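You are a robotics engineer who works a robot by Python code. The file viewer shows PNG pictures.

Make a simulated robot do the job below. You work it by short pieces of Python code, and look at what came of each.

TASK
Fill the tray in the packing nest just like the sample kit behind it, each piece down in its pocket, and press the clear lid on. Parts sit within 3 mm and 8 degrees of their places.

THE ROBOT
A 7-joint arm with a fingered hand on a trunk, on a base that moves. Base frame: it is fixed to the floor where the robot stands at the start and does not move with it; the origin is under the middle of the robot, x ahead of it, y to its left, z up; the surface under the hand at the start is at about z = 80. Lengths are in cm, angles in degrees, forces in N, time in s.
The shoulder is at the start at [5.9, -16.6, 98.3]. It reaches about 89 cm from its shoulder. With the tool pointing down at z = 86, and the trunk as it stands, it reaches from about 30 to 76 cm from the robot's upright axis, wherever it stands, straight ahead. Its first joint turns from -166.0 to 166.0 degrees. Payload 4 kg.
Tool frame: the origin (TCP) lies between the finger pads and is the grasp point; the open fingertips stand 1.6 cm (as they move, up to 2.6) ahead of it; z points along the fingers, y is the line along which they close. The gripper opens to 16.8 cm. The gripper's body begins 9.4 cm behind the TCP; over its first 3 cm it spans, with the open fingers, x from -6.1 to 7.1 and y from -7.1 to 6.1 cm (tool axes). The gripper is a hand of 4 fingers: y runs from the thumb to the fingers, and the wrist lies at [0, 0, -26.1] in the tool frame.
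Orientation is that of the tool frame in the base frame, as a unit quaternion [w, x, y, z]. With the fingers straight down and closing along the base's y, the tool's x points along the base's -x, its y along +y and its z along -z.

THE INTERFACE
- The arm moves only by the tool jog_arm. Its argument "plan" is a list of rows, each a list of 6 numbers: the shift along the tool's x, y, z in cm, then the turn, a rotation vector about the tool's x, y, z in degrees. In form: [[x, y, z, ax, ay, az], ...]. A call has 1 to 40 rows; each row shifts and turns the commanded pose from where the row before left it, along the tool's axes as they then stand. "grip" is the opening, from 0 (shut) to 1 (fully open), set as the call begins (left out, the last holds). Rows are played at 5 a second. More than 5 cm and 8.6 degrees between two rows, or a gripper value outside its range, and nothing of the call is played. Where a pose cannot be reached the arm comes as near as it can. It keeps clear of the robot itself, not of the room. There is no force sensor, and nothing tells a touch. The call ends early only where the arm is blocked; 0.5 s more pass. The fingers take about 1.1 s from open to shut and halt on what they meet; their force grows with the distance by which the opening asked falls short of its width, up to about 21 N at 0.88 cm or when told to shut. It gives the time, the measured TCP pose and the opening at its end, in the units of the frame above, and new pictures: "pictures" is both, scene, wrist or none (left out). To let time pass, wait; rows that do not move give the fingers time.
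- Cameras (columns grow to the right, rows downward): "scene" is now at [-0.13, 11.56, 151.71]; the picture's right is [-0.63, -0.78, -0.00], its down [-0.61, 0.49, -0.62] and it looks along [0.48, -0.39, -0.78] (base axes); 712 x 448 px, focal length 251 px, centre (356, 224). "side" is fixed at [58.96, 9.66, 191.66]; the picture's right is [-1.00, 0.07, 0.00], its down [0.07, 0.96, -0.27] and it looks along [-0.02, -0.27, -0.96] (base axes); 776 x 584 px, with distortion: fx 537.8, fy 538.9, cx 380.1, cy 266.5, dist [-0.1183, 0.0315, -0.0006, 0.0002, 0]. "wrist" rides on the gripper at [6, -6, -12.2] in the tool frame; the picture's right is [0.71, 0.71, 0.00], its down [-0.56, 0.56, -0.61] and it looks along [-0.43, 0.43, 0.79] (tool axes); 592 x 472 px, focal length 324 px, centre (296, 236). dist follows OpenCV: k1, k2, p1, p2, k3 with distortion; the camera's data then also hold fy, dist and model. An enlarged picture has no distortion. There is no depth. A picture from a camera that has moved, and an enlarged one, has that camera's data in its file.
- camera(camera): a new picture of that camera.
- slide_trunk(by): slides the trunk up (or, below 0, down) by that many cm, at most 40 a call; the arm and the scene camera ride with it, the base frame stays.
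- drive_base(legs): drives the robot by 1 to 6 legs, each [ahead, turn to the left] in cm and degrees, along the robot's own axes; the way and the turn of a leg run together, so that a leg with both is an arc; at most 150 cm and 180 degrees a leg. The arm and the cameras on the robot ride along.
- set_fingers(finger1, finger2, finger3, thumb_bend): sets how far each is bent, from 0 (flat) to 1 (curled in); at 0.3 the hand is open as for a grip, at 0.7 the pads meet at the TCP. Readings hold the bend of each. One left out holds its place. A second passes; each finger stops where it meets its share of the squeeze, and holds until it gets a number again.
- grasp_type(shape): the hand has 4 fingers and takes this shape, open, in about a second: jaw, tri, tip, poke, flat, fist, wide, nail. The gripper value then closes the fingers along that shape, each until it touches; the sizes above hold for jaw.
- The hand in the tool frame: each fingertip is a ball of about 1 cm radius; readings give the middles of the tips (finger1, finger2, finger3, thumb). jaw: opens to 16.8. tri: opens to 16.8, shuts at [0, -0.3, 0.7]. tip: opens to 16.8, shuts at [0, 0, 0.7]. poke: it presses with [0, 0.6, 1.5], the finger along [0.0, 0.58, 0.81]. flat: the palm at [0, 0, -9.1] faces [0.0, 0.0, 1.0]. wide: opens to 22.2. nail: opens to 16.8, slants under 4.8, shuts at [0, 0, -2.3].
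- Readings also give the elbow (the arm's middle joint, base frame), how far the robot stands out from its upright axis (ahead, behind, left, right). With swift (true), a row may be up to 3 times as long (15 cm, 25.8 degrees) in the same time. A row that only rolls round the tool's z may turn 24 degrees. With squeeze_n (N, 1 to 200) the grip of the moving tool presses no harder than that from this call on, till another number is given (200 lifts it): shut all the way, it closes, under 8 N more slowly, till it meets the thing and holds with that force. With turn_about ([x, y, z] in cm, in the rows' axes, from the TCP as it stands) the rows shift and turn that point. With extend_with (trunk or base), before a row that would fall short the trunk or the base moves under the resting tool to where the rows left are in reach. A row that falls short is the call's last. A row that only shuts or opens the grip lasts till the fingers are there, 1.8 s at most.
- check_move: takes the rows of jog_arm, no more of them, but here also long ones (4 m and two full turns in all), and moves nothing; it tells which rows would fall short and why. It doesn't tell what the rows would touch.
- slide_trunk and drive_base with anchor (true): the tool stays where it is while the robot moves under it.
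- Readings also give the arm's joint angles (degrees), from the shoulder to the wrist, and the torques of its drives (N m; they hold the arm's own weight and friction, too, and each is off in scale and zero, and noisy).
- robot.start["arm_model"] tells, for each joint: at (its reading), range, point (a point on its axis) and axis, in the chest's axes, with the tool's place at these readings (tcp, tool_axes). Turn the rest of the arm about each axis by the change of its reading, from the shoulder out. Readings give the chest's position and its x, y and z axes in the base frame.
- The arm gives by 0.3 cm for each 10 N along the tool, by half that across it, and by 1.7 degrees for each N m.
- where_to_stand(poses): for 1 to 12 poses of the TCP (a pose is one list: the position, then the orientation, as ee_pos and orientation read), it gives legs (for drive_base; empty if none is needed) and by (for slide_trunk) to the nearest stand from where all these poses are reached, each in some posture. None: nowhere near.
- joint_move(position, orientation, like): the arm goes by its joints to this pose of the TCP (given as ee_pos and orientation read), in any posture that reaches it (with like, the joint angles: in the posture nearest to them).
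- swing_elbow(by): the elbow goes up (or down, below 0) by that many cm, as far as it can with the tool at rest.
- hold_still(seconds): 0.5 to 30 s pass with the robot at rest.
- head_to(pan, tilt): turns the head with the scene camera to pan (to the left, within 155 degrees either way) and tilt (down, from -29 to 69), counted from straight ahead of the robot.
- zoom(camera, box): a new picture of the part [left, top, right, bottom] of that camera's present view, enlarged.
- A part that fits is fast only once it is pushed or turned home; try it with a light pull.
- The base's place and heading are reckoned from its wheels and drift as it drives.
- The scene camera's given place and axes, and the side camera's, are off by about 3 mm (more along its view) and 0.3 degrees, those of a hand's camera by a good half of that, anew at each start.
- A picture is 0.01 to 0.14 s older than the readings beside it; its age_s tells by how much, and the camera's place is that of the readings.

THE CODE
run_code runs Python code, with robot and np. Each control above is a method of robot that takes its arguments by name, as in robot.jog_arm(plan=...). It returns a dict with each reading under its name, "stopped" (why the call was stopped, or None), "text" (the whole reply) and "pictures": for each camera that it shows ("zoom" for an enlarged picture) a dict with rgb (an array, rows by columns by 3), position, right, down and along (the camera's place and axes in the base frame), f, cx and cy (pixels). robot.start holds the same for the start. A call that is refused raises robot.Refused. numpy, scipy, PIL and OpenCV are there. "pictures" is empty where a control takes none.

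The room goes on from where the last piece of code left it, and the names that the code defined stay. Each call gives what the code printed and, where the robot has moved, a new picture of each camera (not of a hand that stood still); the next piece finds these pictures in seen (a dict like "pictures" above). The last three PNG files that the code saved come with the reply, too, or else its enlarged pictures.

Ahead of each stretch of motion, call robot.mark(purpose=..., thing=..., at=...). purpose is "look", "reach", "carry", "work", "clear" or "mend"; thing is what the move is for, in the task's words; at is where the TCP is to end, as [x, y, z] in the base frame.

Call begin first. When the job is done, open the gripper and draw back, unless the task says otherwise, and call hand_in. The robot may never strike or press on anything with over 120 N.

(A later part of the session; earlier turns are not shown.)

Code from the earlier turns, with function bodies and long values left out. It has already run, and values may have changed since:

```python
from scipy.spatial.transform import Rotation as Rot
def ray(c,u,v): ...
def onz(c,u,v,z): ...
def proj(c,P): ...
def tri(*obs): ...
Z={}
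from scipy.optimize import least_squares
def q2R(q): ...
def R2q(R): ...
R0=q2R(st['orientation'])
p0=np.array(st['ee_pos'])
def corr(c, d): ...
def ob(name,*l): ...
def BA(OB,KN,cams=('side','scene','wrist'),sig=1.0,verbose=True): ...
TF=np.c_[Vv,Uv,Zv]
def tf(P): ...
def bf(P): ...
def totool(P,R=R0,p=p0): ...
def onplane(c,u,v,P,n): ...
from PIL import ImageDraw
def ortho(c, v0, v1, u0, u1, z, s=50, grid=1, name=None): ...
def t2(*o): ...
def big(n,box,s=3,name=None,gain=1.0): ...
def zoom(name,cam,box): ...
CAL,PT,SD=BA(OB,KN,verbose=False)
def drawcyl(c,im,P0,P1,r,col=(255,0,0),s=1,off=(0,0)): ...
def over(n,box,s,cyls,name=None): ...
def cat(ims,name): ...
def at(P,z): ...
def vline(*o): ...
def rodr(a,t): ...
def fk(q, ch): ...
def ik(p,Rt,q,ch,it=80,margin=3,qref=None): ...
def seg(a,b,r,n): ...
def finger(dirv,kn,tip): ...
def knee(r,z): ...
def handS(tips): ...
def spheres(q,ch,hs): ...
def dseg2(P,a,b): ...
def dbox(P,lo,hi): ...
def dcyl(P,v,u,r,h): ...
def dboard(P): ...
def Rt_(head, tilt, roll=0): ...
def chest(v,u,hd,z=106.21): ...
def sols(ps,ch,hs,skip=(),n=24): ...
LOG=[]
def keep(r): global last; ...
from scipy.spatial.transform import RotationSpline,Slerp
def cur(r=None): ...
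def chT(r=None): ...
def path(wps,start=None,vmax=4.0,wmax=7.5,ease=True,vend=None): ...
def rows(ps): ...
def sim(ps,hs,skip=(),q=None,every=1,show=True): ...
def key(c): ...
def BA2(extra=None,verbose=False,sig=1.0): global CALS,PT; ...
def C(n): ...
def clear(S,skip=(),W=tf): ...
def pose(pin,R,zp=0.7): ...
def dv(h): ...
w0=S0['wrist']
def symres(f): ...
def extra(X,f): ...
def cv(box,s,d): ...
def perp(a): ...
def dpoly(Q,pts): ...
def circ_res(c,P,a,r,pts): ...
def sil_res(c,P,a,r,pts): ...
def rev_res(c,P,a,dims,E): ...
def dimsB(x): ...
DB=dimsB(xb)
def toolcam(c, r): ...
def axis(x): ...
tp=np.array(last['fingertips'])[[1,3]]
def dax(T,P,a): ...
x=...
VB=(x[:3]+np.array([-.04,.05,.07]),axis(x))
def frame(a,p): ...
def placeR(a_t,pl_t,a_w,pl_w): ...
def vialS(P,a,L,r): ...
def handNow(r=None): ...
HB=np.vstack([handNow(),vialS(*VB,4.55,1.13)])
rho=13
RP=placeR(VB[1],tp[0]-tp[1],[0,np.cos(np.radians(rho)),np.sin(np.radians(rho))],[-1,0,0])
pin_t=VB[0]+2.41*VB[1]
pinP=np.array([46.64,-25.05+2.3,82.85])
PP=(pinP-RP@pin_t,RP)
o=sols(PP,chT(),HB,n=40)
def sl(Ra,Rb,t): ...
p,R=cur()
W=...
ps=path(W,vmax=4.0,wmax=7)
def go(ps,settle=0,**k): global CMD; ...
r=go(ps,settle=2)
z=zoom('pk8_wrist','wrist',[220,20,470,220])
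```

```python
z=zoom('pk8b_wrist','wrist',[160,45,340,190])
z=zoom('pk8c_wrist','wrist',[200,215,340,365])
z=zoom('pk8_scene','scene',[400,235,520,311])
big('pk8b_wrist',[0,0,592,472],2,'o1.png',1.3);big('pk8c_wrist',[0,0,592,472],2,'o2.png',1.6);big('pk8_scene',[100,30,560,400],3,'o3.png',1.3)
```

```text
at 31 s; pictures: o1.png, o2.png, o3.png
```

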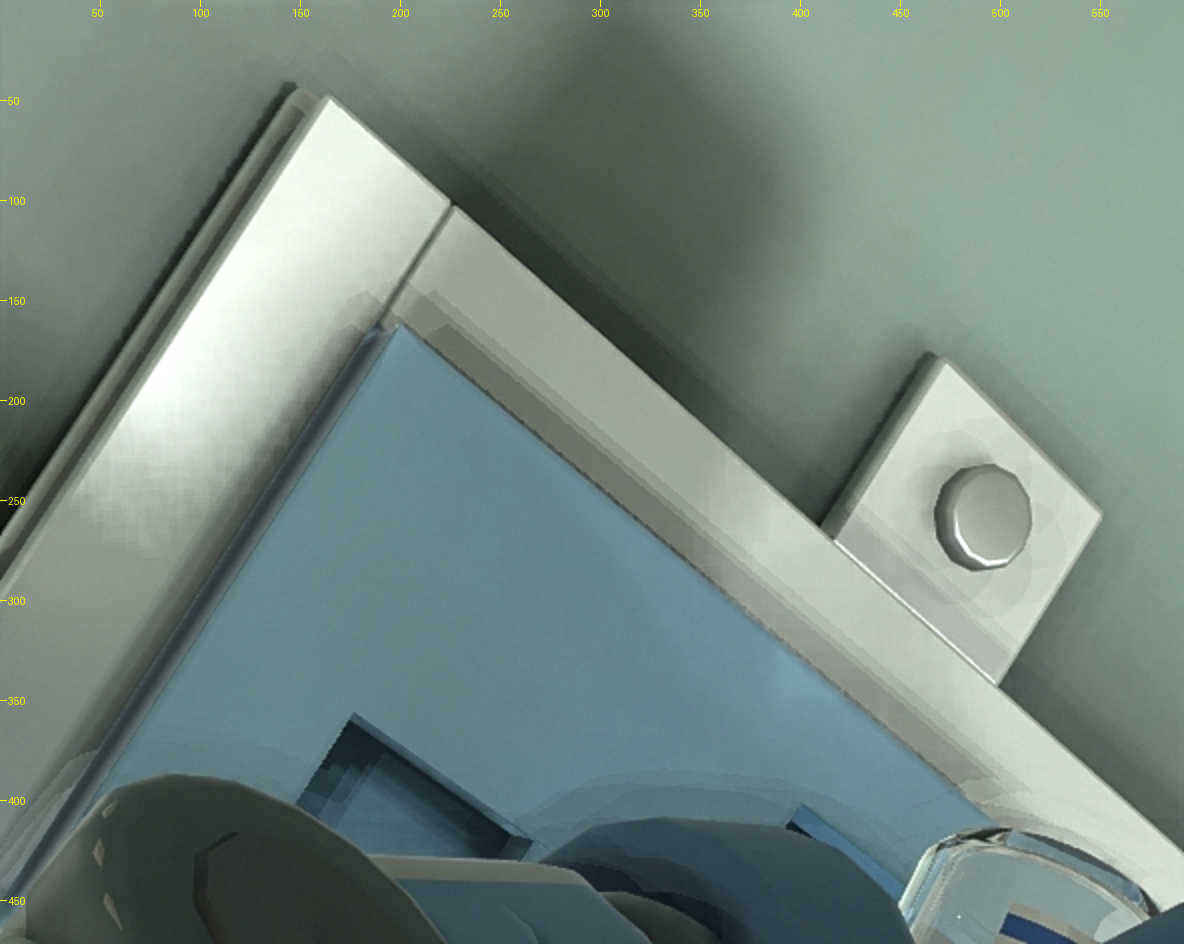

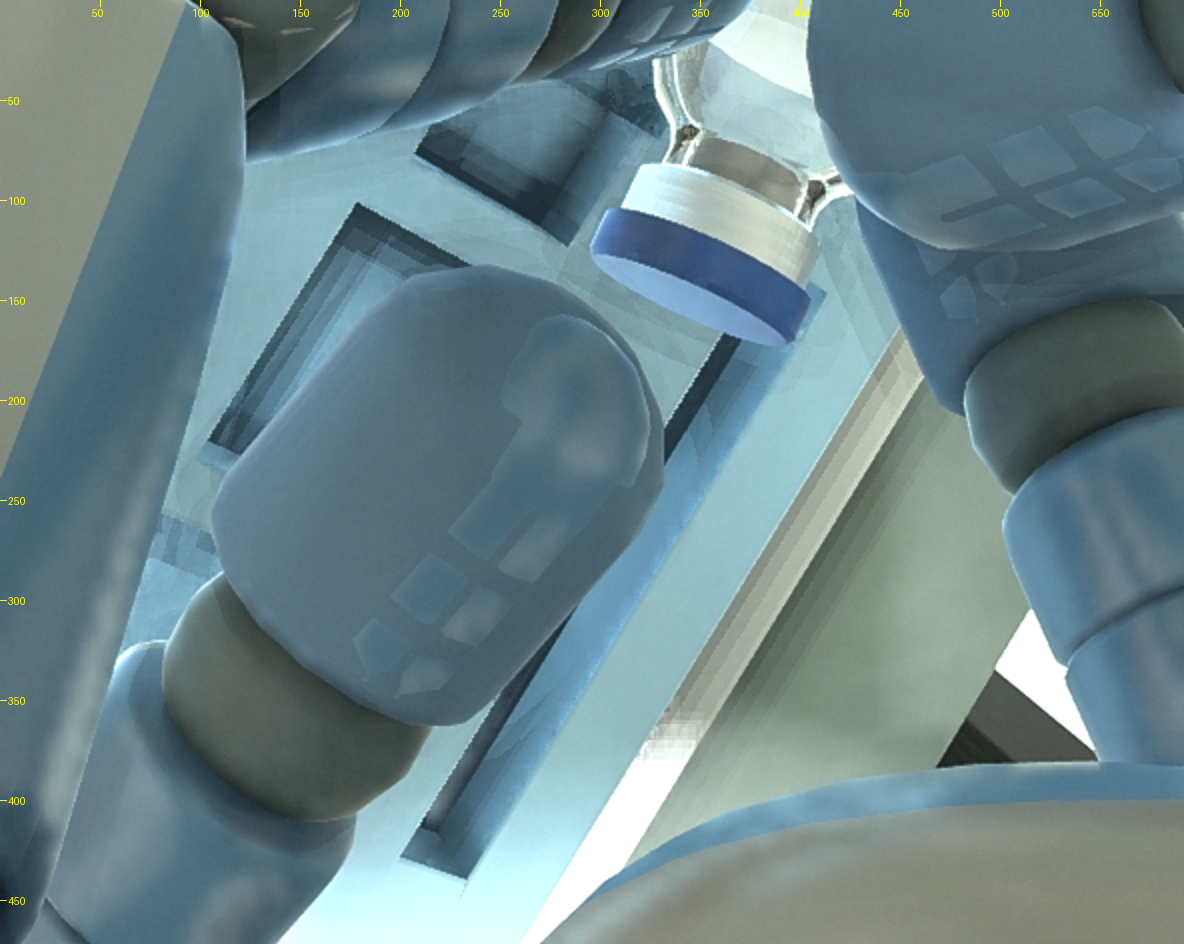

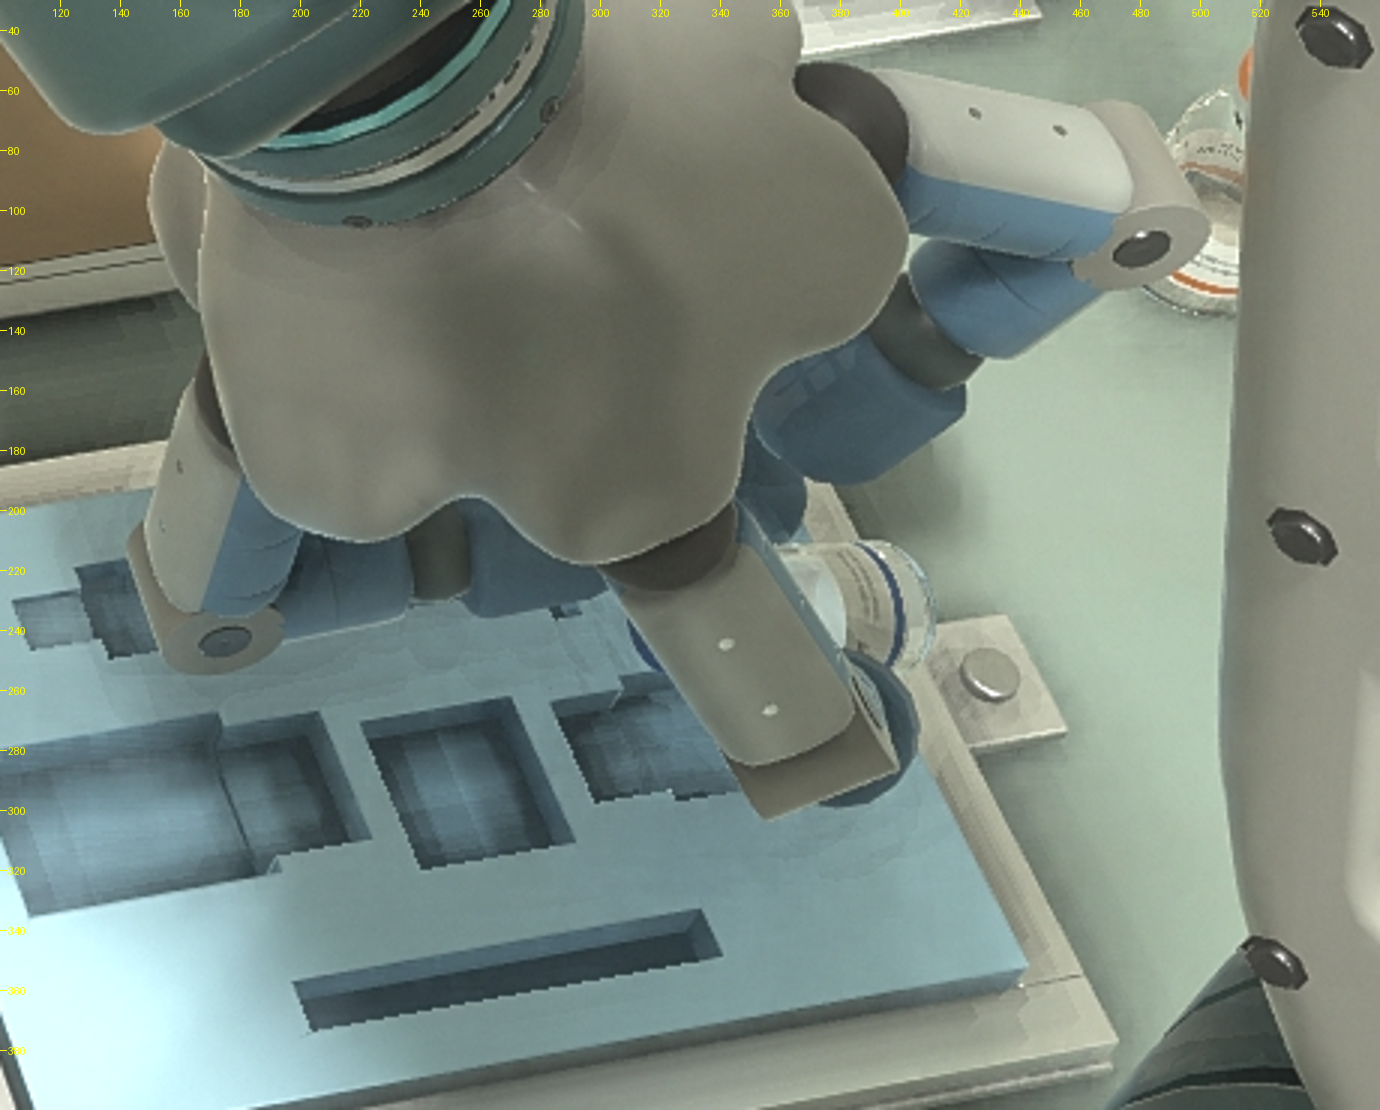

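```python
ob('A',('pk8b_wrist',199,161.5));ob('bolt1',('pk8b_wrist',494,256),('pk8_scene',430.3,254));ob('pb1',('pk8b_wrist',401,401.5));ob('B',('pk8_scene',442.7,351.3))
ob('ps1',('pk8b_wrist',177,356),('nest1_scene',436.5,135),('nest_side',306,135),('nest1_wrist',173,298))
ob('ps2',('pk8b_wrist',266.5,420.5),('nest1_scene',451,164.5),('nest_side',346,147),('nest1_wrist',217,280))
ob('pa1',('pk8c_wrist',178.5,101),('pk8_scene',270.7,262.3));ob('pa3',('pk8_scene',240.7,319.7))
ob('pn1',('pk8c_wrist',207,77.5),('nest1_scene',411.5,210.5),('nest_side',372,222),('nest1_wrist',308,334),('pk8_scene',284,264))
ob('pn2',('pk8c_wrist',284,122.5),('nest1_scene',426.5,245),('nest_side',413,235),('nest1_wrist',353.5,316),('pk8_scene',298.7,297.7))
ob('pl1',('pk8c_wrist',200,428.5),('nest1_scene',325.5,304),('nest_side',421,376),('pk8_scene',197.7,357.3))
ob('pl2',('pk8c_wrist',233.5,440),('nest1_scene',331,321),('nest_side',439,381),('pk8_scene',203.7,373.3))
ob('pl3',('pk8c_wrist',413.5,146),('nest1_scene',469,296),('nest_side',483,237),('nest1_wrist',417,264),('pk8_scene',341,348.3))
ob('pl4',('nest1_scene',461.5,280),('nest_side',465,232),('nest1_wrist',395,272),('pk8_scene',334,332.7))
ob('pg1',('nest1_scene',218,228.5),('nest_side',287,422),('nest_wrist',314,321));ob('pg2',('nest1_scene',237,283),('nest_side',353,442),('nest_wrist',353,307),('pk8_scene',110,335))
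ob('pg3',('nest1_scene',334,214.5),('nest_side',334,298),('pk8_scene',206.7,267));ob('pg4',('nest1_scene',352,257),('nest_side',386,315),('pk8_scene',223.5,309.3))
TRAY=['A','B','C','D2','pb1','pb2','pa1','pa3','ps1','ps2','pn1','pn2','pl1','pl2','pl3','pl4','pg1','pg2','pg3','pg4']
def extra(X,f):
    z=[X[n][2] for n in TRAY];r=list((np.array(z)-np.mean(z))/.02)
    z=[X[n][2] for n in('L1','L2','L3','L4')];r+=list((np.array(z)-np.mean(z))/.04)
    z=[X[n][2] for n in('orange','or1','or2','or3')];r+=list((np.array(z)-np.mean(z))/.04)
    r.append((X['bd_bl'][2]-X['bd_br'][2])/.08)
    return r+symres(f)
BA2(extra)
for n in TRAY+['blue','green','ad','sy_tip','sy_end']: print(n,tf(PT[n]))
E8=cv([160,60],3,dict(top=[(40,990),(120,1037),(200,1077),(280,1110),(345,1127),(60,969),(150,991),(230,1026),(305,1072),(355,1112)],capl=[(68,888),(140,903),(220,935),(300,976),(372,1020),(402,1048)],base=[(410,72),(465,63),(525,66),(615,98),(700,140),(740,178)],st=[(492,236),(545,253),(600,283)],lab=[(406,424)],sil=[(358,122),(325,185)]))
c8=C('blue8_wrist');cs=C('pk8_scene');ct=toolcam(c8,last)
ES=cv([100,30],3,dict(sil=[(800,544),(850,541)],st=[(858,548),(885,585),(895,625),(890,660)],base=[(900,550),(925,585),(936,615)]))
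tp=np.array(last['fingertips'])[[1,3]]
for w in (0,1):
    def f(x):
        a=axis(x);r=rev_res(ct,x[:3],a,DB,E8)
        return np.r_[r,rev_res(toolcam(cs,last),x[:3],a,DB,ES)*w]
    s=least_squares(f,[1.5,.7,2.6,43,5],loss='soft_l1');x=s.x;a=axis(x);p,R=cur()
    print(x,np.std(s.fun),dax(tp,x[:3],a),'base',p+R@x[:3],'axis',R@a,s.fun[-9:])
```

```text
side [ 0.22  0.17 -0.04 -0.17  0.03  0.16] scene [-0.23 -0.45 -0.06 -0.11 -0.02  0.21] 
wrist [ 0.    0.1  -0.07  0.12 -0.05 -0.35] [0.09 0.09 0.09 0.06 0.11 0.08] odo [-0.04  0.08  0.  ]
L2 [67.9  26.67 80.82] [0.11 0.09 0.14] [3.2 0.9 1. ]
A [ 52.85 -25.98  81.75]
B [ 41.73 -25.99  81.75]
C [41.71 -9.04 81.76]
D2 [52.88 -9.03 81.76]
pb1 [ 47.85 -24.98  81.76]
pb2 [ 45.49 -24.95  81.76]
pa1 [ 47.84 -19.54  81.76]
pa3 [ 45.11 -16.8   81.77]
ps1 [ 51.56 -23.29  81.76]
ps2 [ 49.74 -23.28  81.76]
pn1 [ 47.61 -20.17  81.77]
pn2 [ 45.72 -20.16  81.76]
pl1 [ 43.6  -13.93  81.76]
pl2 [ 42.75 -13.94  81.76]
pl3 [ 42.77 -21.1   81.76]
pl4 [ 43.61 -21.1   81.76]
pg1 [ 48.46 -10.04  81.76]
pg2 [ 45.48 -10.06  81.76]
pg3 [ 48.16 -16.19  81.76]
pg4 [ 45.78 -16.18  81.76]
blue [90.4  35.93 84.53]
green [ 69.09 -31.19  85.85]
ad [ 84.03 -20.37  82.9 ]
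sy_tip [ 62.35 -27.45  81.56]
sy_end [ 62.28 -38.8   81.72]
[ 1.26  0.77  2.69 43.09  5.99] 0.8300564530159468 [1.8  1.81] base [ 46.88 -24.95  84.9 ] axis [0.   0.97 0.23] [-0. -0. -0. -0. -0.  0. -0. -0.  0.]
[ 1.25  0.78  2.71 43.06  6.  ] 0.9447763938992597 [1.79 1.82] base [ 46.87 -24.95  84.88] axis [0.   0.97 0.23] [-0.36 -0.18 -0.56 -0.99 -0.05  1.05 -0.55 -1.14  0.36]
at 31 s; pictures: none, as the robot has not moved
```

```python
VB=(x[:3].copy(),axis(x))
def poseFromCam(c):
    # tool pose (table frame) from a raw wrist picture's camera data
    M=np.c_[c['right'],c['down'],c['along']];R=M@MW.T
    U_,_,Vt=np.linalg.svd(R);R=U_@Vt
    return tf(c['position']-R@PW),TF.T@R
MW=R0.T@np.c_[w0['right'],w0['down'],w0['along']];PW=R0.T@(w0['position']-p0)
print(poseFromCam(Z['pk8c_wrist'])[0],cur()[0])
def state(V=None):
    p,R=cur();t=np.array(last['fingertips'])@R.T+p
    print('tips',t[1],t[3],'knuckles',p+R@[-7.55,0,-4.85],p+R@[7.55,0,-4.85])
    if V is not None: print('base',p+R@V[0],'axis',R@V[1])
state(VB)
p,R=cur();tgt=np.array([46.67,-25.03,82.2]);d=tgt+[0,0.03,.9]-(p+R@VB[0])
r=go(path([(p+d,R)],vmax=0.8),settle=3);state(VB)
```

```text
[ 47.91 -22.36  86.25] [ 48.01 -22.48  86.33]
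tips [ 45.13 -22.79  85.77] [ 48.66 -22.78  85.77] knuckles [ 48.76 -13.54  86.08] [ 48.54 -26.04  94.55]
base [ 46.87 -24.95  84.88] axis [0.   0.97 0.23]
t 32.8 stopped: None pos [35.11, -39.14, 84.47] q [43.4, -87.4, 18.3, 138.8, 34.0, 43.4, -164.8] gap 2.48
at [ 47.59 -22.35  84.47] err [-0.22  0.18 -0.08] [ 0.03 -0.1   0.2 ] chest z 106.18
tips [ 44.71 -22.67  83.91] [ 48.24 -22.65  83.92] knuckles [ 48.31 -13.41  84.23] [ 48.11 -25.92  92.69]
base [ 46.46 -24.83  83.02] axis [-0.    0.97  0.23]
at 33 s; pictures: scene, wrist, side
```

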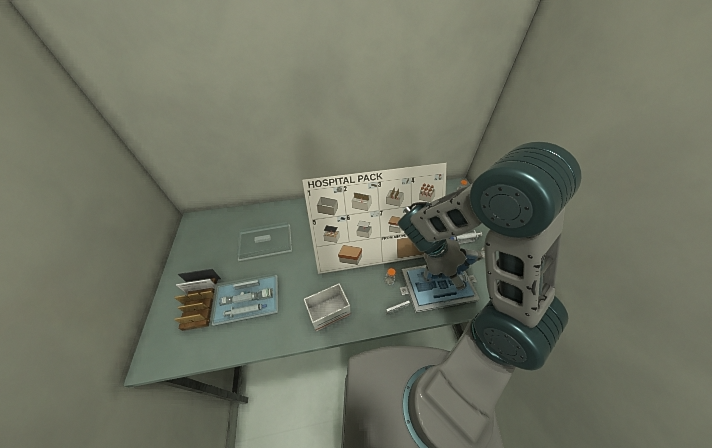

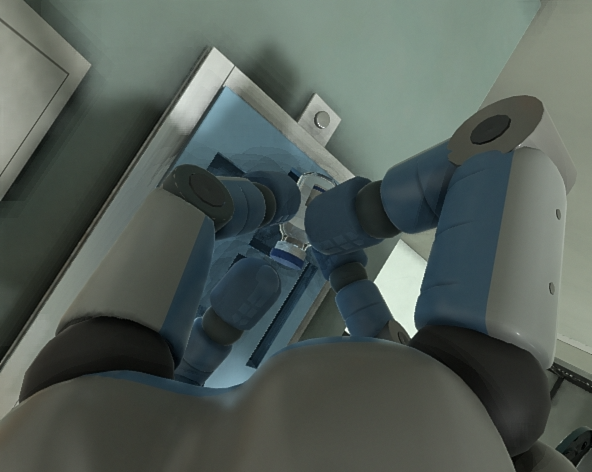

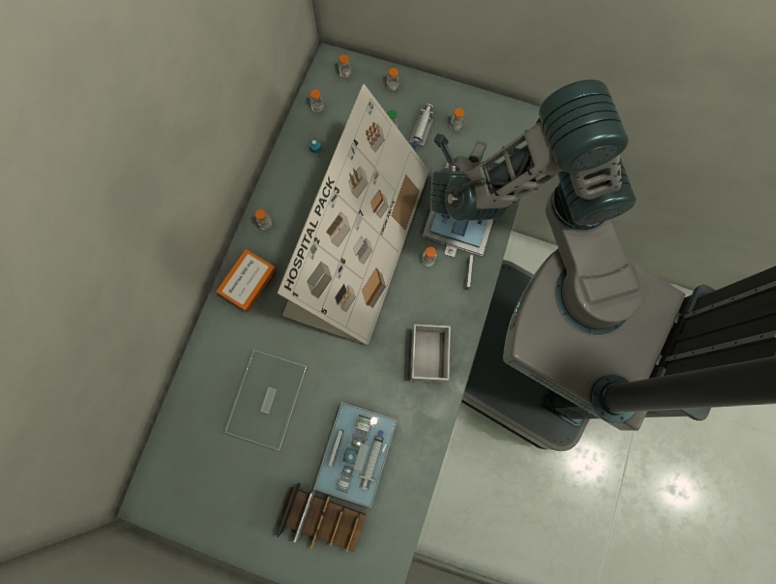

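```python
def cur(r=None):
    if r is not None: return tf(r['ee_pos']),TF.T@q2R(r['orientation'])
    return poseFromCam(robot.camera(camera='wrist')['pictures']['wrist'])
def toolcam(c,ps):
    p,R=ps;o=dict(c);o['position']=R.T@(tf(c['position'])-p)
    for k in('right','down','along'):o[k]=R.T@tf(c[k])
    return o
P8=poseFromCam(Z['blue8_wrist'])
def f(x):
    a=axis(x);return np.r_[rev_res(toolcam(c8,P8),x[:3],a,DB,E8),rev_res(toolcam(cs,poseFromCam(Z['pk8c_wrist'])),x[:3],a,DB,ES)]
s=least_squares(f,[1.5,.7,2.6,43,5],loss='soft_l1');x=s.x;VB=(x[:3].copy(),axis(x));print(x,dax(tp,*VB),P8[0])
print(cur()[0]);state(VB)
def polyover(c,box,s,polys=(),cyls=(),name=None,gain=1.3):
    im=big(c,box,s,gain=gain);d=ImageDraw.Draw(im)
    for Pl in polys:
        q=(proj(c,bf(Pl))-box[:2])*s;d.line([tuple(x) for x in q],fill=(255,255,0))
    for P0,P1,r in cyls: drawcyl(c,im,bf(P0),bf(P1),r,s=s,off=box[:2])
    if name: im.save(name)
    return im
ZT=81.76
def rect(v0,v1,u0,u1,z=ZT): return np.array([[v0,u0,z],[v1,u0,z],[v1,u1,z],[v0,u1,z],[v0,u0,z]])
POCK=[rect(45.49,47.85,-24.97,-21.5),rect(45.72,47.61,-21.5,-20.16),rect(45.1,47.85,-19.54,-16.8),rect(42.76,43.61,-21.1,-13.93),rect(49.74,51.56,-23.29,-12.98),rect(45.48,48.46,-14.46,-10.05),rect(45.77,48.17,-16.19,-14.46),rect(49.07,52.24,-21.38,-20.86),rect(50.15,51.15,-12.98,-11.68),rect(41.72,52.87,-25.99,-9.03)]
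p,R=cur();B=p+R@VB[0];a=R@VB[1];cy=[(B,B+a*.87,1.13),(B+a*4.21,B+a*4.54,.88)]
z=zoom('w9_wrist','wrist',[200,95,400,300]);z=zoom('s9_scene','scene',[400,235,520,311])
polyover(C('w9_wrist'),[0,0,592,472],2,POCK,cy,'o1.png');polyover(C('s9_scene'),[200,150,500,400],4,POCK,cy,'o2.png')
```

```text
[ 1.4   0.68  2.7  43.24  5.9 ] [1.87 1.71] [ 47.91 -22.36  86.25]
[ 47.86 -22.39  84.42]
tips [ 44.98 -22.7   83.85] [ 48.51 -22.69  83.86] knuckles [ 48.61 -13.45  84.19] [ 48.35 -25.96  92.63]
base [ 46.82 -24.98  83.04] axis [0.   0.97 0.23]
at 33 s; pictures: o1.png, o2.png
```

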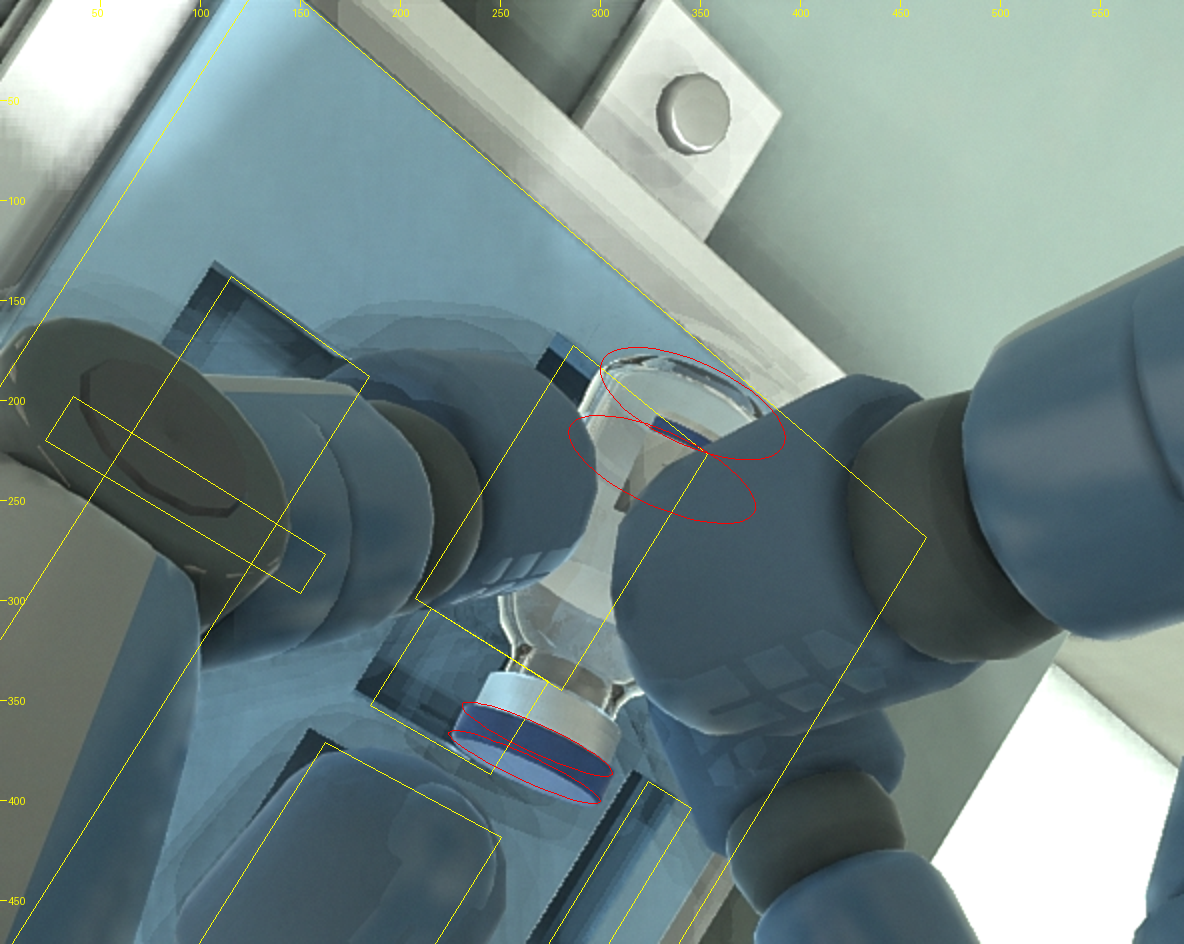

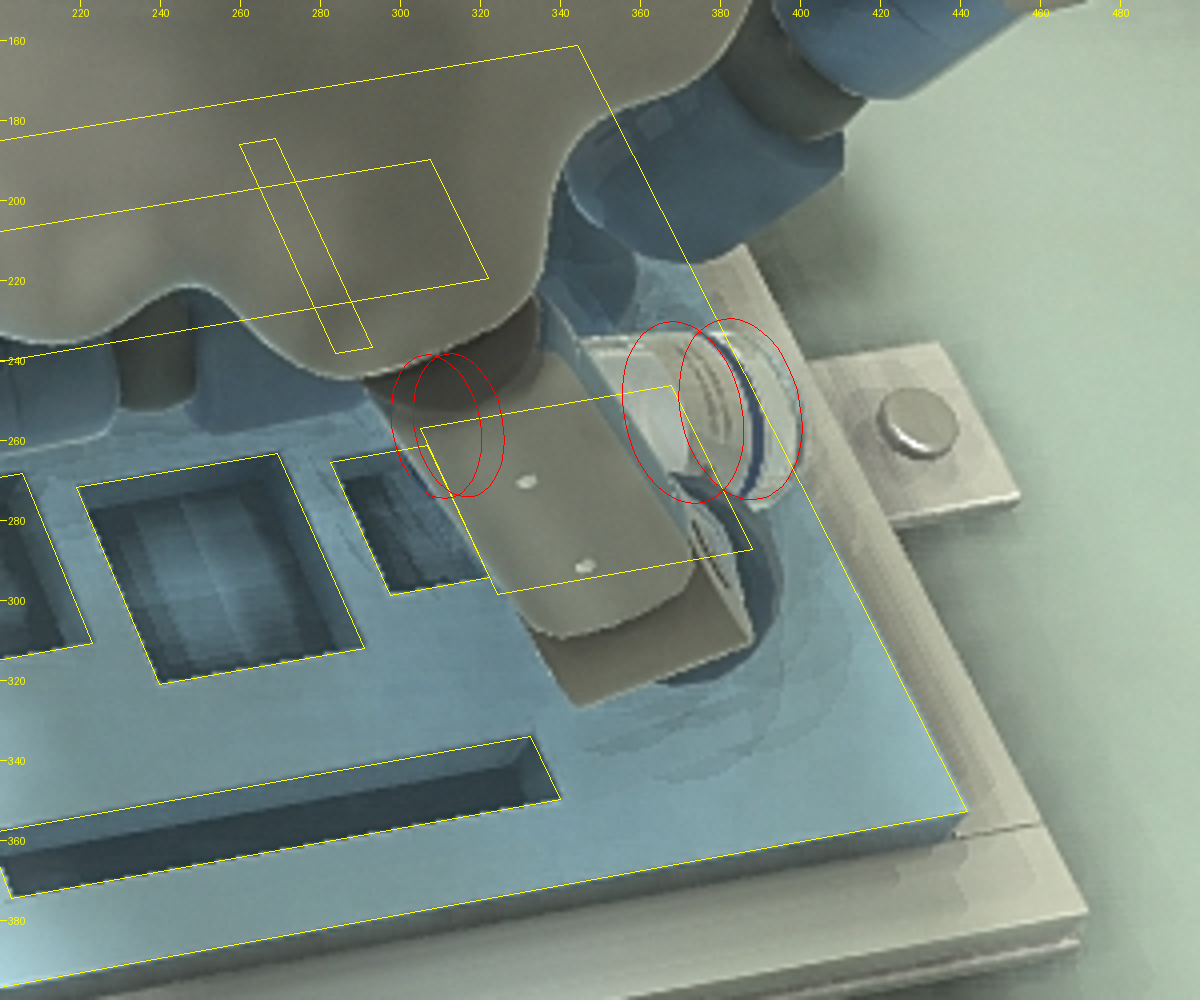

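```python
def fix(obs,pr=(.3,.3,.12,.15)):
    # obs: list of (picture name, point name or table xyz, u, v); all wrist pictures of one pose
    p,R=poseFromCam(Z[obs[0][0]]);cams={n:toolcam(C(n),poseFromCam(Z[n])) for n in {o[0] for o in obs}}
    def ps(x): return p+x[:3],Rot.from_rotvec(np.radians(x[3:])).as_matrix()@R
    def f(x):
        pp,RR=ps(x);r=[proj(cams[n],RR.T@((tf(PT[k]) if isinstance(k,str) else np.array(k))-pp))[0]-[u,v] for n,k,u,v in obs]
        return np.r_[np.concatenate(r),x[:3]/pr[:3],x[3:]/pr[3]]
    s=least_squares(f,np.zeros(6));print('fix',s.x,'res',s.fun[:-6].round(1));return ps(s.x)
def state(V=None,ps=None):
    p,R=ps or cur();t=np.array(last['fingertips'])@R.T+p
    print('tcp',p,'tips',t[1],t[3],'knuckles',p+R@[-7.55,0,-4.85],p+R@[7.55,0,-4.85])
    if V is not None: print('base',p+R@V[0],'axis',R@V[1])
PS=fix([('w9_wrist','pb1',279,166),('w9_wrist','ps1',106.5,130.5),('w9_wrist','pn1',178,344.5),('w9_wrist','pa1',153.5,364),('w9_wrist','pl4',316,385.5)])
state(VB,PS)
print([cur()[0] for i in range(3)])
```

```text
fix [-0.22  0.04  0.11  0.02  0.    0.08] res [-0.2 -0.2  0.2 -0.3 -1.1  1.   0.7  0.4  0.6 -0.9]
tcp [ 47.64 -22.35  84.53] tips [ 44.75 -22.67  83.96] [ 48.29 -22.65  83.97] knuckles [ 48.38 -13.41  84.3 ] [ 48.13 -25.93  92.74]
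base [ 46.6  -24.94  83.15] axis [0.   0.97 0.23]
[array([ 47.86, -22.39,  84.42]), array([ 47.86, -22.39,  84.42]), array([ 47.86, -22.39,  84.42])]
at 33 s; pictures: none, as the robot has not moved
```

```python
def rel(d,dR=None,n=None,settle=2,**k):
    # shift (table axes) of the commanded pose
    p,R=CMD;R2=R if dR is None else Rot.from_rotvec(np.radians(dR)).as_matrix()@R
    ps=path([(p+np.array(d),R2)],start=CMD,vmax=n or 0.5)
    return go(ps,settle=settle,**k)
r=rel([.06,-.1,-1.0])
z=zoom('w10_wrist','wrist',[200,95,400,300]);z=zoom('s10_scene','scene',[400,235,520,311])
p,R=PS[0]+[.06,-.1,-1.0],PS[1];B=p+R@VB[0];a=R@VB[1];cy=[(B,B+a*.87,1.13),(B+a*4.21,B+a*4.54,.88)]
def camAt(n,ps):
    ct=toolcam(C(n),poseFromCam(Z[n]));p,R=ps;o=dict(ct);o['position']=bf(p+R@ct['position'])
    for k in('right','down','along'):o[k]=bf(R@ct[k])
    return o
polyover(camAt('w10_wrist',(p,R)),[0,0,592,472],2,POCK,cy,'o1.png');polyover(C('s10_scene'),[200,150,500,400],4,POCK,cy,'o2.png');print(r['fingertips'])
```

```text
t 34.1 stopped: None pos [35.32, -39.3, 83.58] q [43.3, -86.9, 20.5, 138.6, 33.3, 41.5, -163.6] gap 2.45
at [ 47.77 -22.35  83.7 ] err [-0.1   0.28  0.15] [ 0.09 -0.29  0.06] chest z 106.18
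[[2.13, 0.0, -2.71], [-0.01, 2.78, 1.01], [-2.1, 0.01, -2.71], [-0.07, -0.72, 0.54]]
at 34 s; pictures: scene, wrist, side, o1.png, o2.png
```

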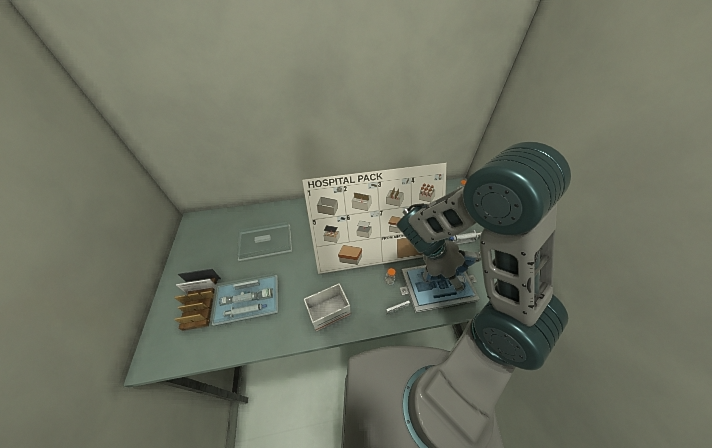

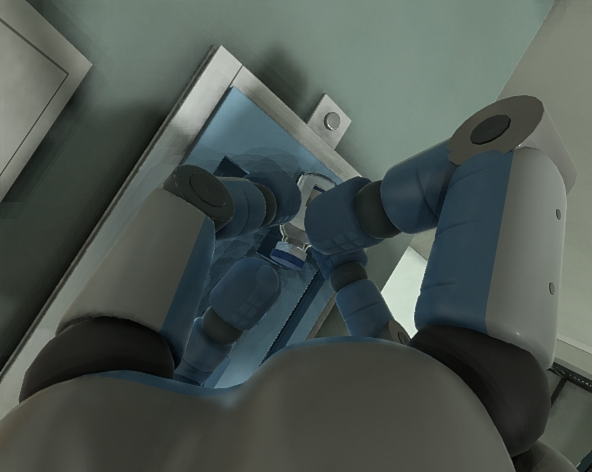

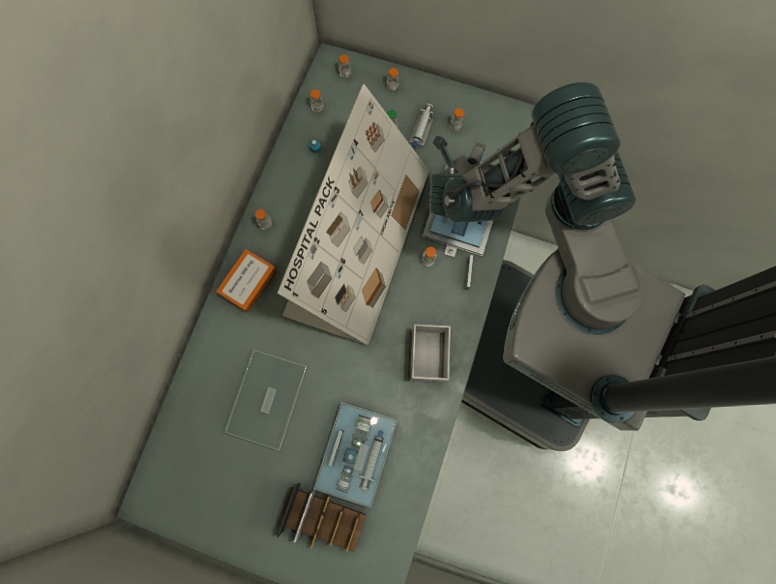

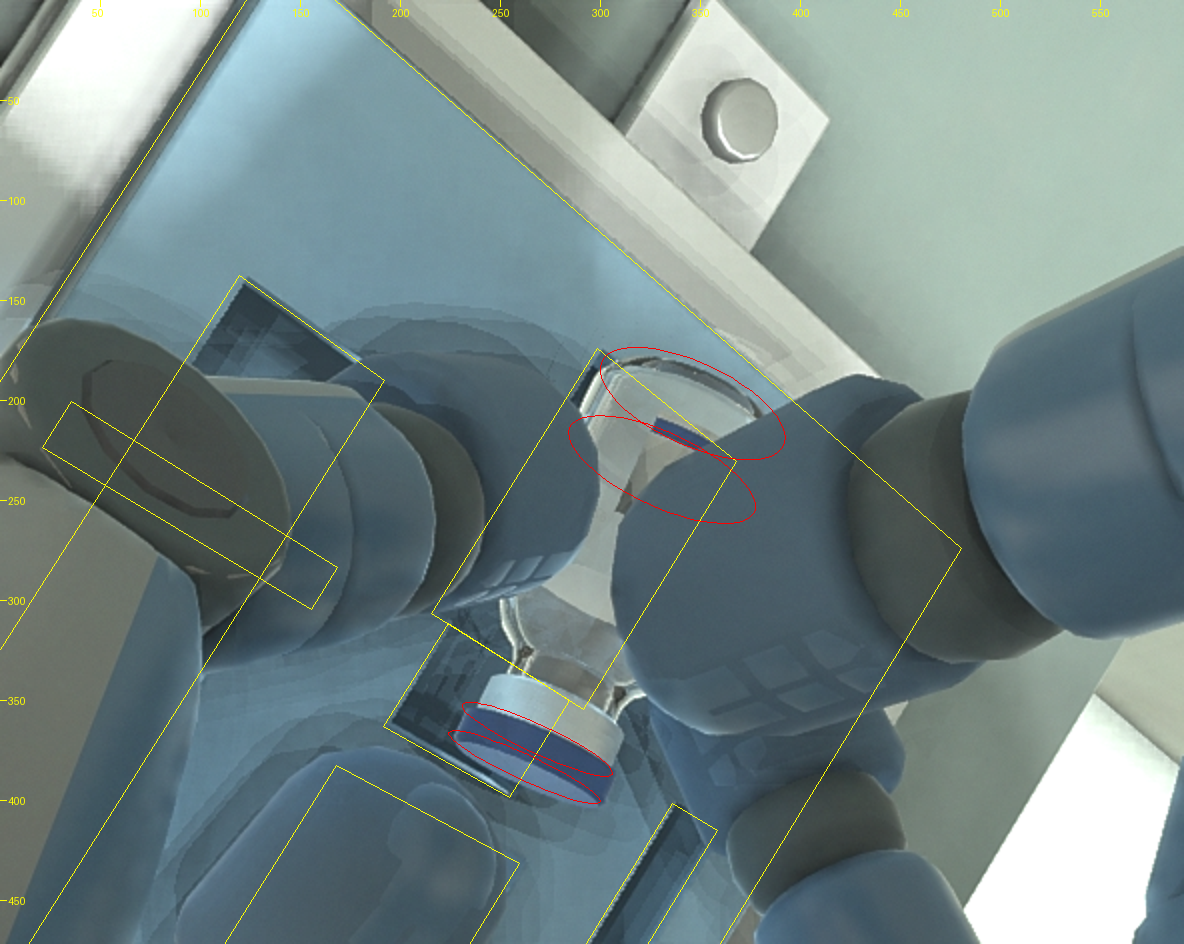

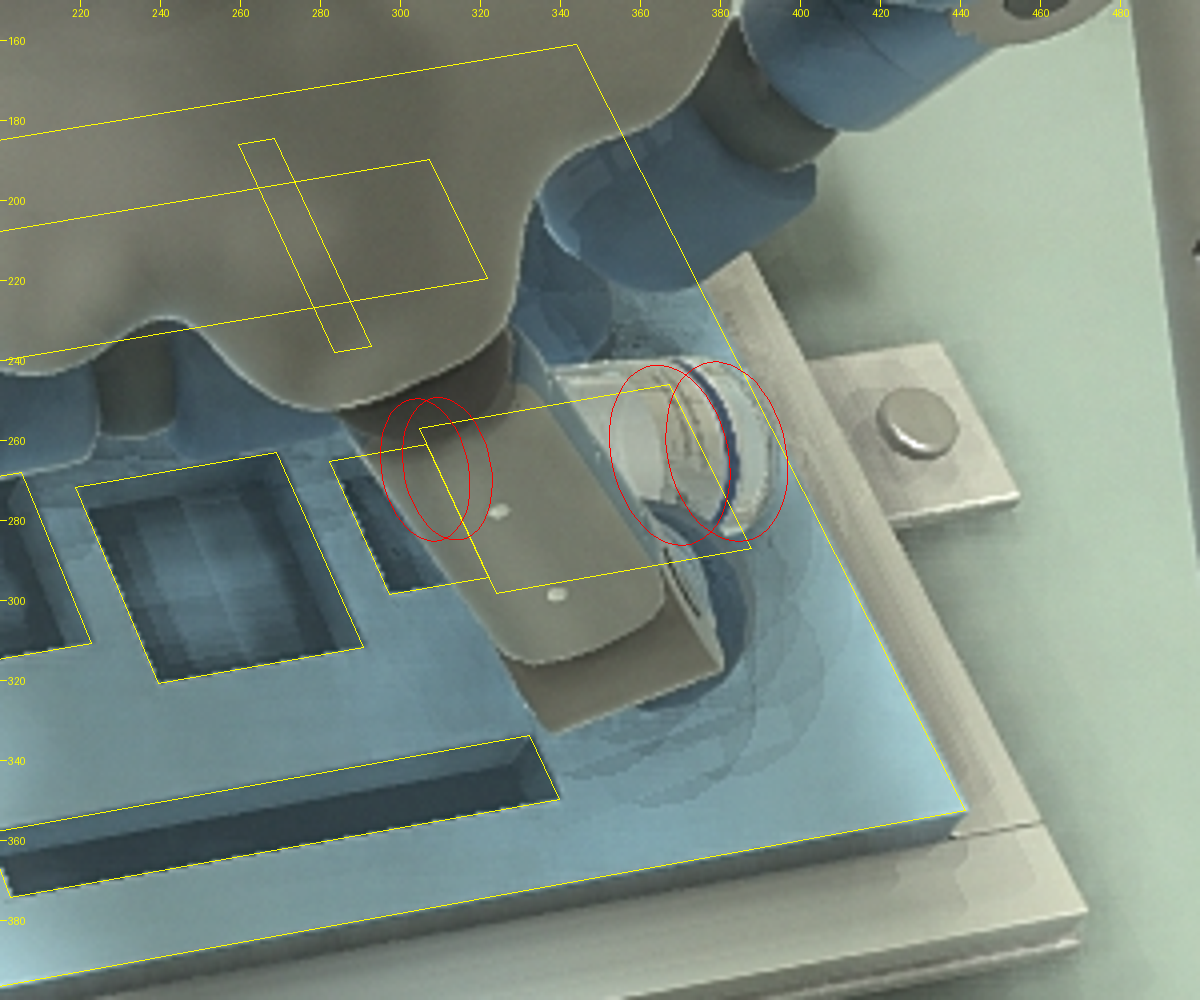

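```python
z=zoom('w10b_wrist','wrist',[225,150,385,280]);z=zoom('s10b_scene','scene',[440,262,485,295])
big('w10b_wrist',[160,60,430,450],3,'o1.png',1.5);big('w10_wrist',[80,0,420,440],3,'o2.png',1.5)
print(Z['s10b_scene']['f'],Z['s10b_scene']['cx'],Z['s10b_scene']['cy'],last['joint torques'],LOG[-2]['joint torques'])
big('s10_scene',[330,215,420,305],10,'o3.png',1.6)
```

```text
3403.2 -1089.8 -515.9 [-0.46, -0.36, -6.59, -3.77, 0.59, 0.1, 0.0] [-0.08, -0.76, -7.45, -3.82, 1.11, 0.31, 0.08]
at 34 s; pictures: o1.png, o2.png, o3.png
```

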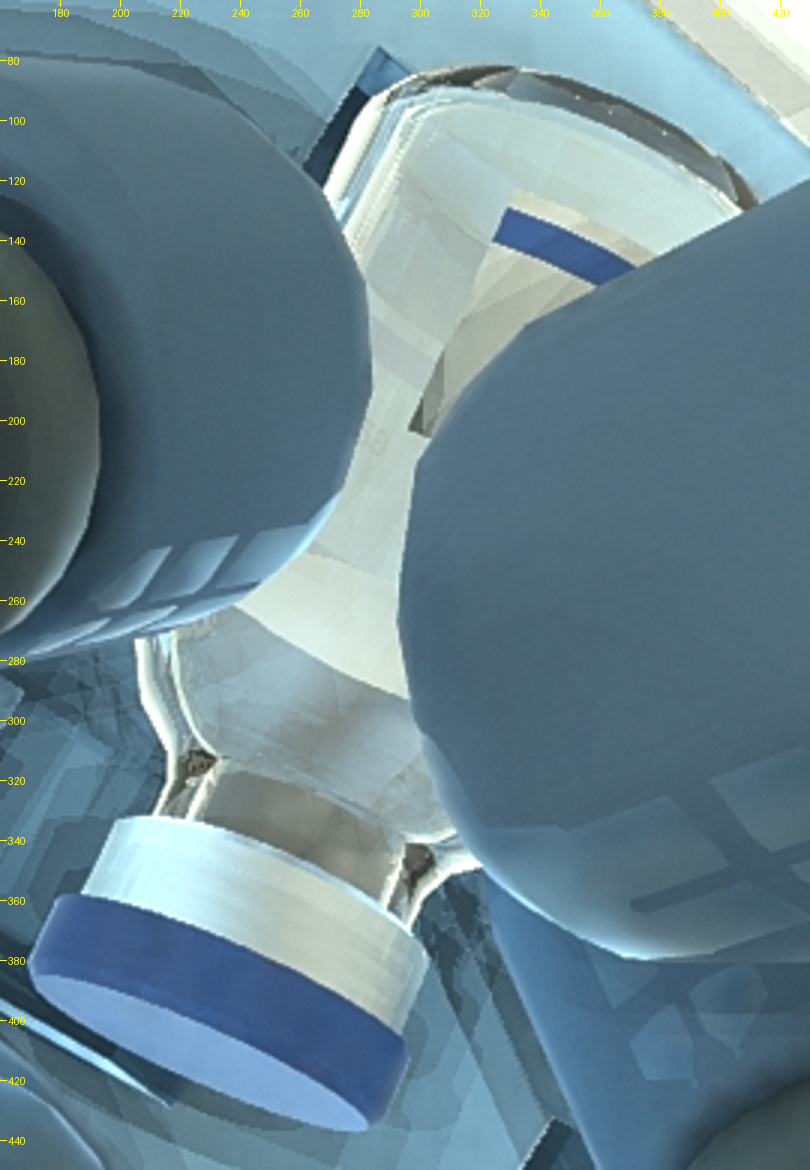

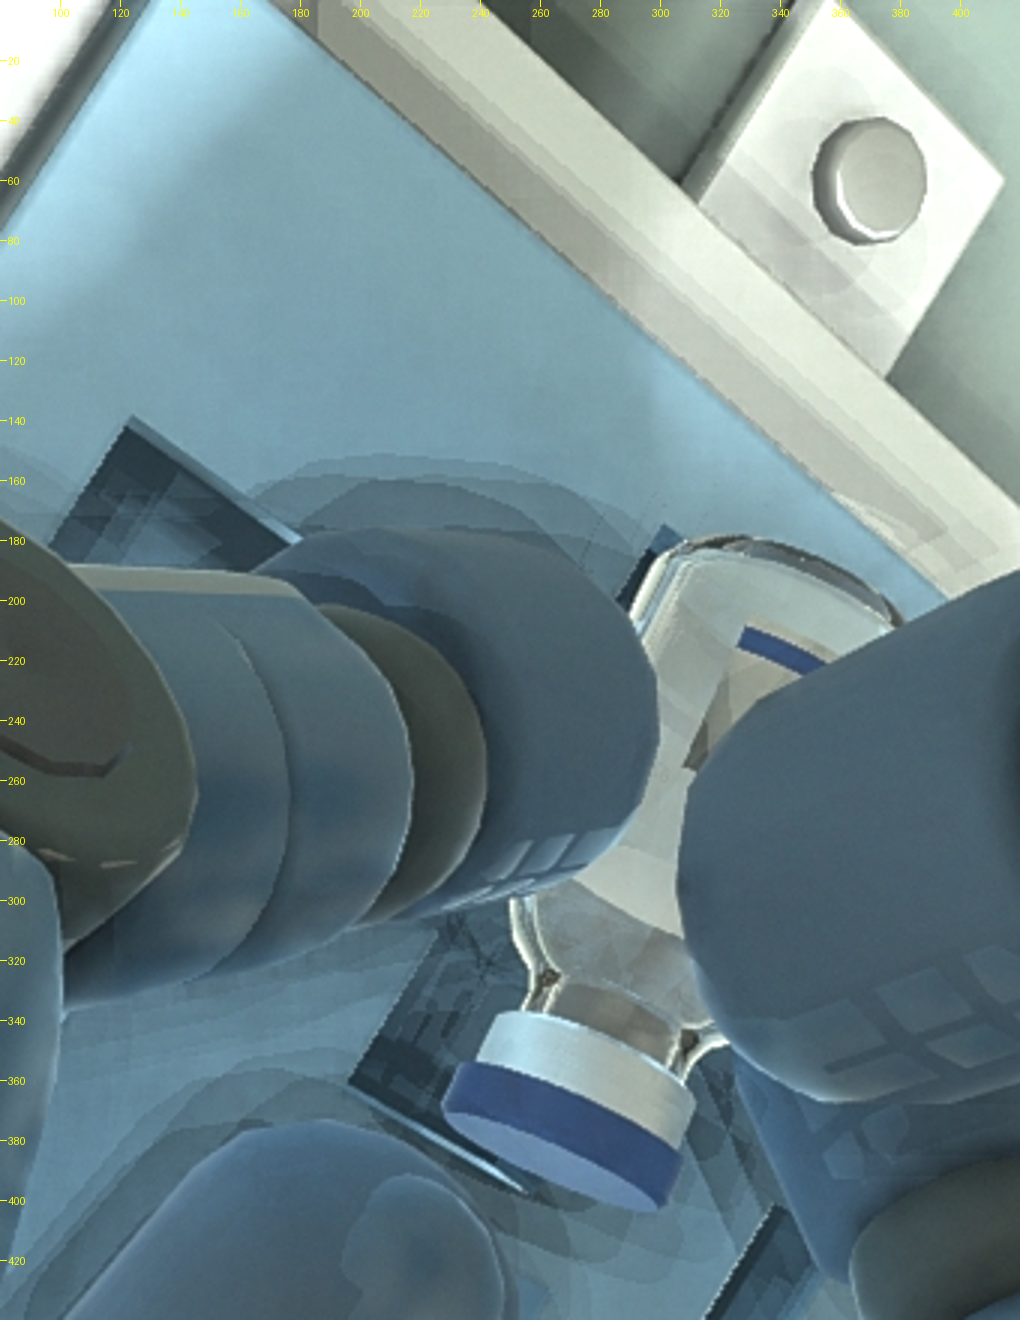

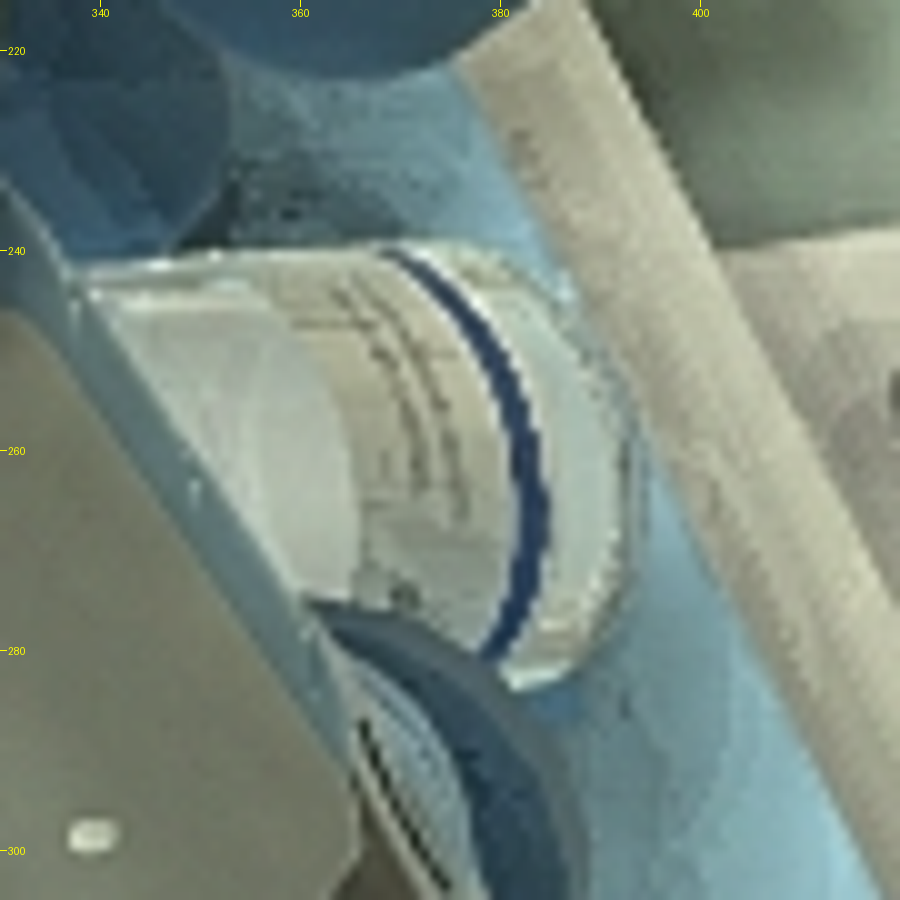

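```python
PS=fix([('w10_wrist','pb1',301.3,174.5),('w10_wrist','ps1',124,138),('w10_wrist','pn1',194.5,361.5),('w10_wrist','pn2',256.5,398.5),('w10_wrist','pl4',339,401.5),('w10_wrist','bolt1',372,59.5)])
E10=cv([160,60],3,dict(top=[(45,992),(120,1037),(200,1077),(280,1111),(350,1131),(65,975),(150,997),(230,1030),(305,1073),(358,1115)],capl=[(72,895),(140,907),(220,938),(300,979),(375,1023),(406,1052)],base=[(415,77),(468,67),(528,69),(615,98),(700,142),(742,180)],st=[(494,240),(545,258),(598,286)],lab=[(408,428)],sil=[(360,122),(326,186)]))
ES=cv([330,215],10,dict(sil=[(150,258),(330,243)],st=[(380,252),(445,305),(495,390),(518,490),(510,590),(482,655)],lab=[(290,310),(340,390),(360,480),(355,570)],base=[(500,258),(590,340),(640,430),(645,520),(610,630)]))
cw=camAt('w10b_wrist',PS);cs=C('s10_scene')
def axw(x): return bf([np.sin(np.radians(x[4])),np.cos(np.radians(x[3]))*np.cos(np.radians(x[4])),np.sin(np.radians(x[3]))*np.cos(np.radians(x[4]))])
for w in(0,1):
    s=least_squares(lambda x:np.r_[rev_res(cw,bf(x[:3]),axw(x),DB,E10),w*2*rev_res(cs,bf(x[:3]),axw(x),DB,ES)],[46.7,-25,82.2,13,0],loss='soft_l1');print(s.x,s.fun[-17:].round(1))
state(None,PS)
```

```text
fix [ 0.01 -0.06 -0.1   0.   -0.05  0.1 ] res [ 0.   0.3 -0.   0.4  0.5  0.6  0.5 -0.6 -0.9 -0.2 -0.2 -0.7]
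[ 46.75 -24.98  82.26  12.76  -0.54] [-0. -0.  0.  0.  0.  0.  0.  0.  0.  0.  0.  0. -0. -0.  0.  0.  0.]
[ 46.73 -24.98  82.27  12.78  -0.56] [-0.3  0.2  0.3  0.2  0.5  0.6  0.7  1.1  1.9  2.5  1.7  0.6 -1.4 -2.   0.6  0.   0.3]
tcp [ 47.79 -22.41  83.6 ] tips [ 44.9  -22.73  83.02] [ 48.43 -22.71  83.04] knuckles [ 48.51 -13.47  83.37] [ 48.27 -25.98  91.81]
at 34 s; pictures: none, as the robot has not moved
```

```python
r=rel([-.04,-.16,.04],settle=1)
robot.mark(purpose='clear',thing='blue vial',at=list(bf([48,-22,90]).round(1)))
r=keep(robot.set_fingers(finger2=0.58,thumb_bend=0.58));print(r['fingertips'])
z=zoom('w11_wrist','wrist',[200,95,400,300]);z=zoom('s11_scene','scene',[400,235,520,311])
polyover(C('w11_wrist'),[0,0,592,472],2,[],[],'o1.png');polyover(C('s11_scene'),[200,150,500,400],4,POCK[:2],[],'o2.png')
```

```text
t 34.6 stopped: None pos [35.25, -39.34, 83.57] q [43.5, -86.7, 20.4, 138.7, 33.3, 41.4, -164.1] gap 2.46
at [ 47.87 -22.58  83.7 ] err [0.04 0.21 0.11] [ 0.09 -0.24  0.18] chest z 106.17
t 35.9 stopped: None pos [35.27, -39.5, 83.6] q [43.5, -86.7, 20.4, 138.7, 33.3, 41.3, -164.1] gap 2.58
[[2.13, 0.0, -2.71], [0.01, 3.48, 1.03], [-2.1, 0.01, -2.71], [0.05, -1.59, 0.44]]
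at 36 s; pictures: scene, wrist, side, o1.png, o2.png
```

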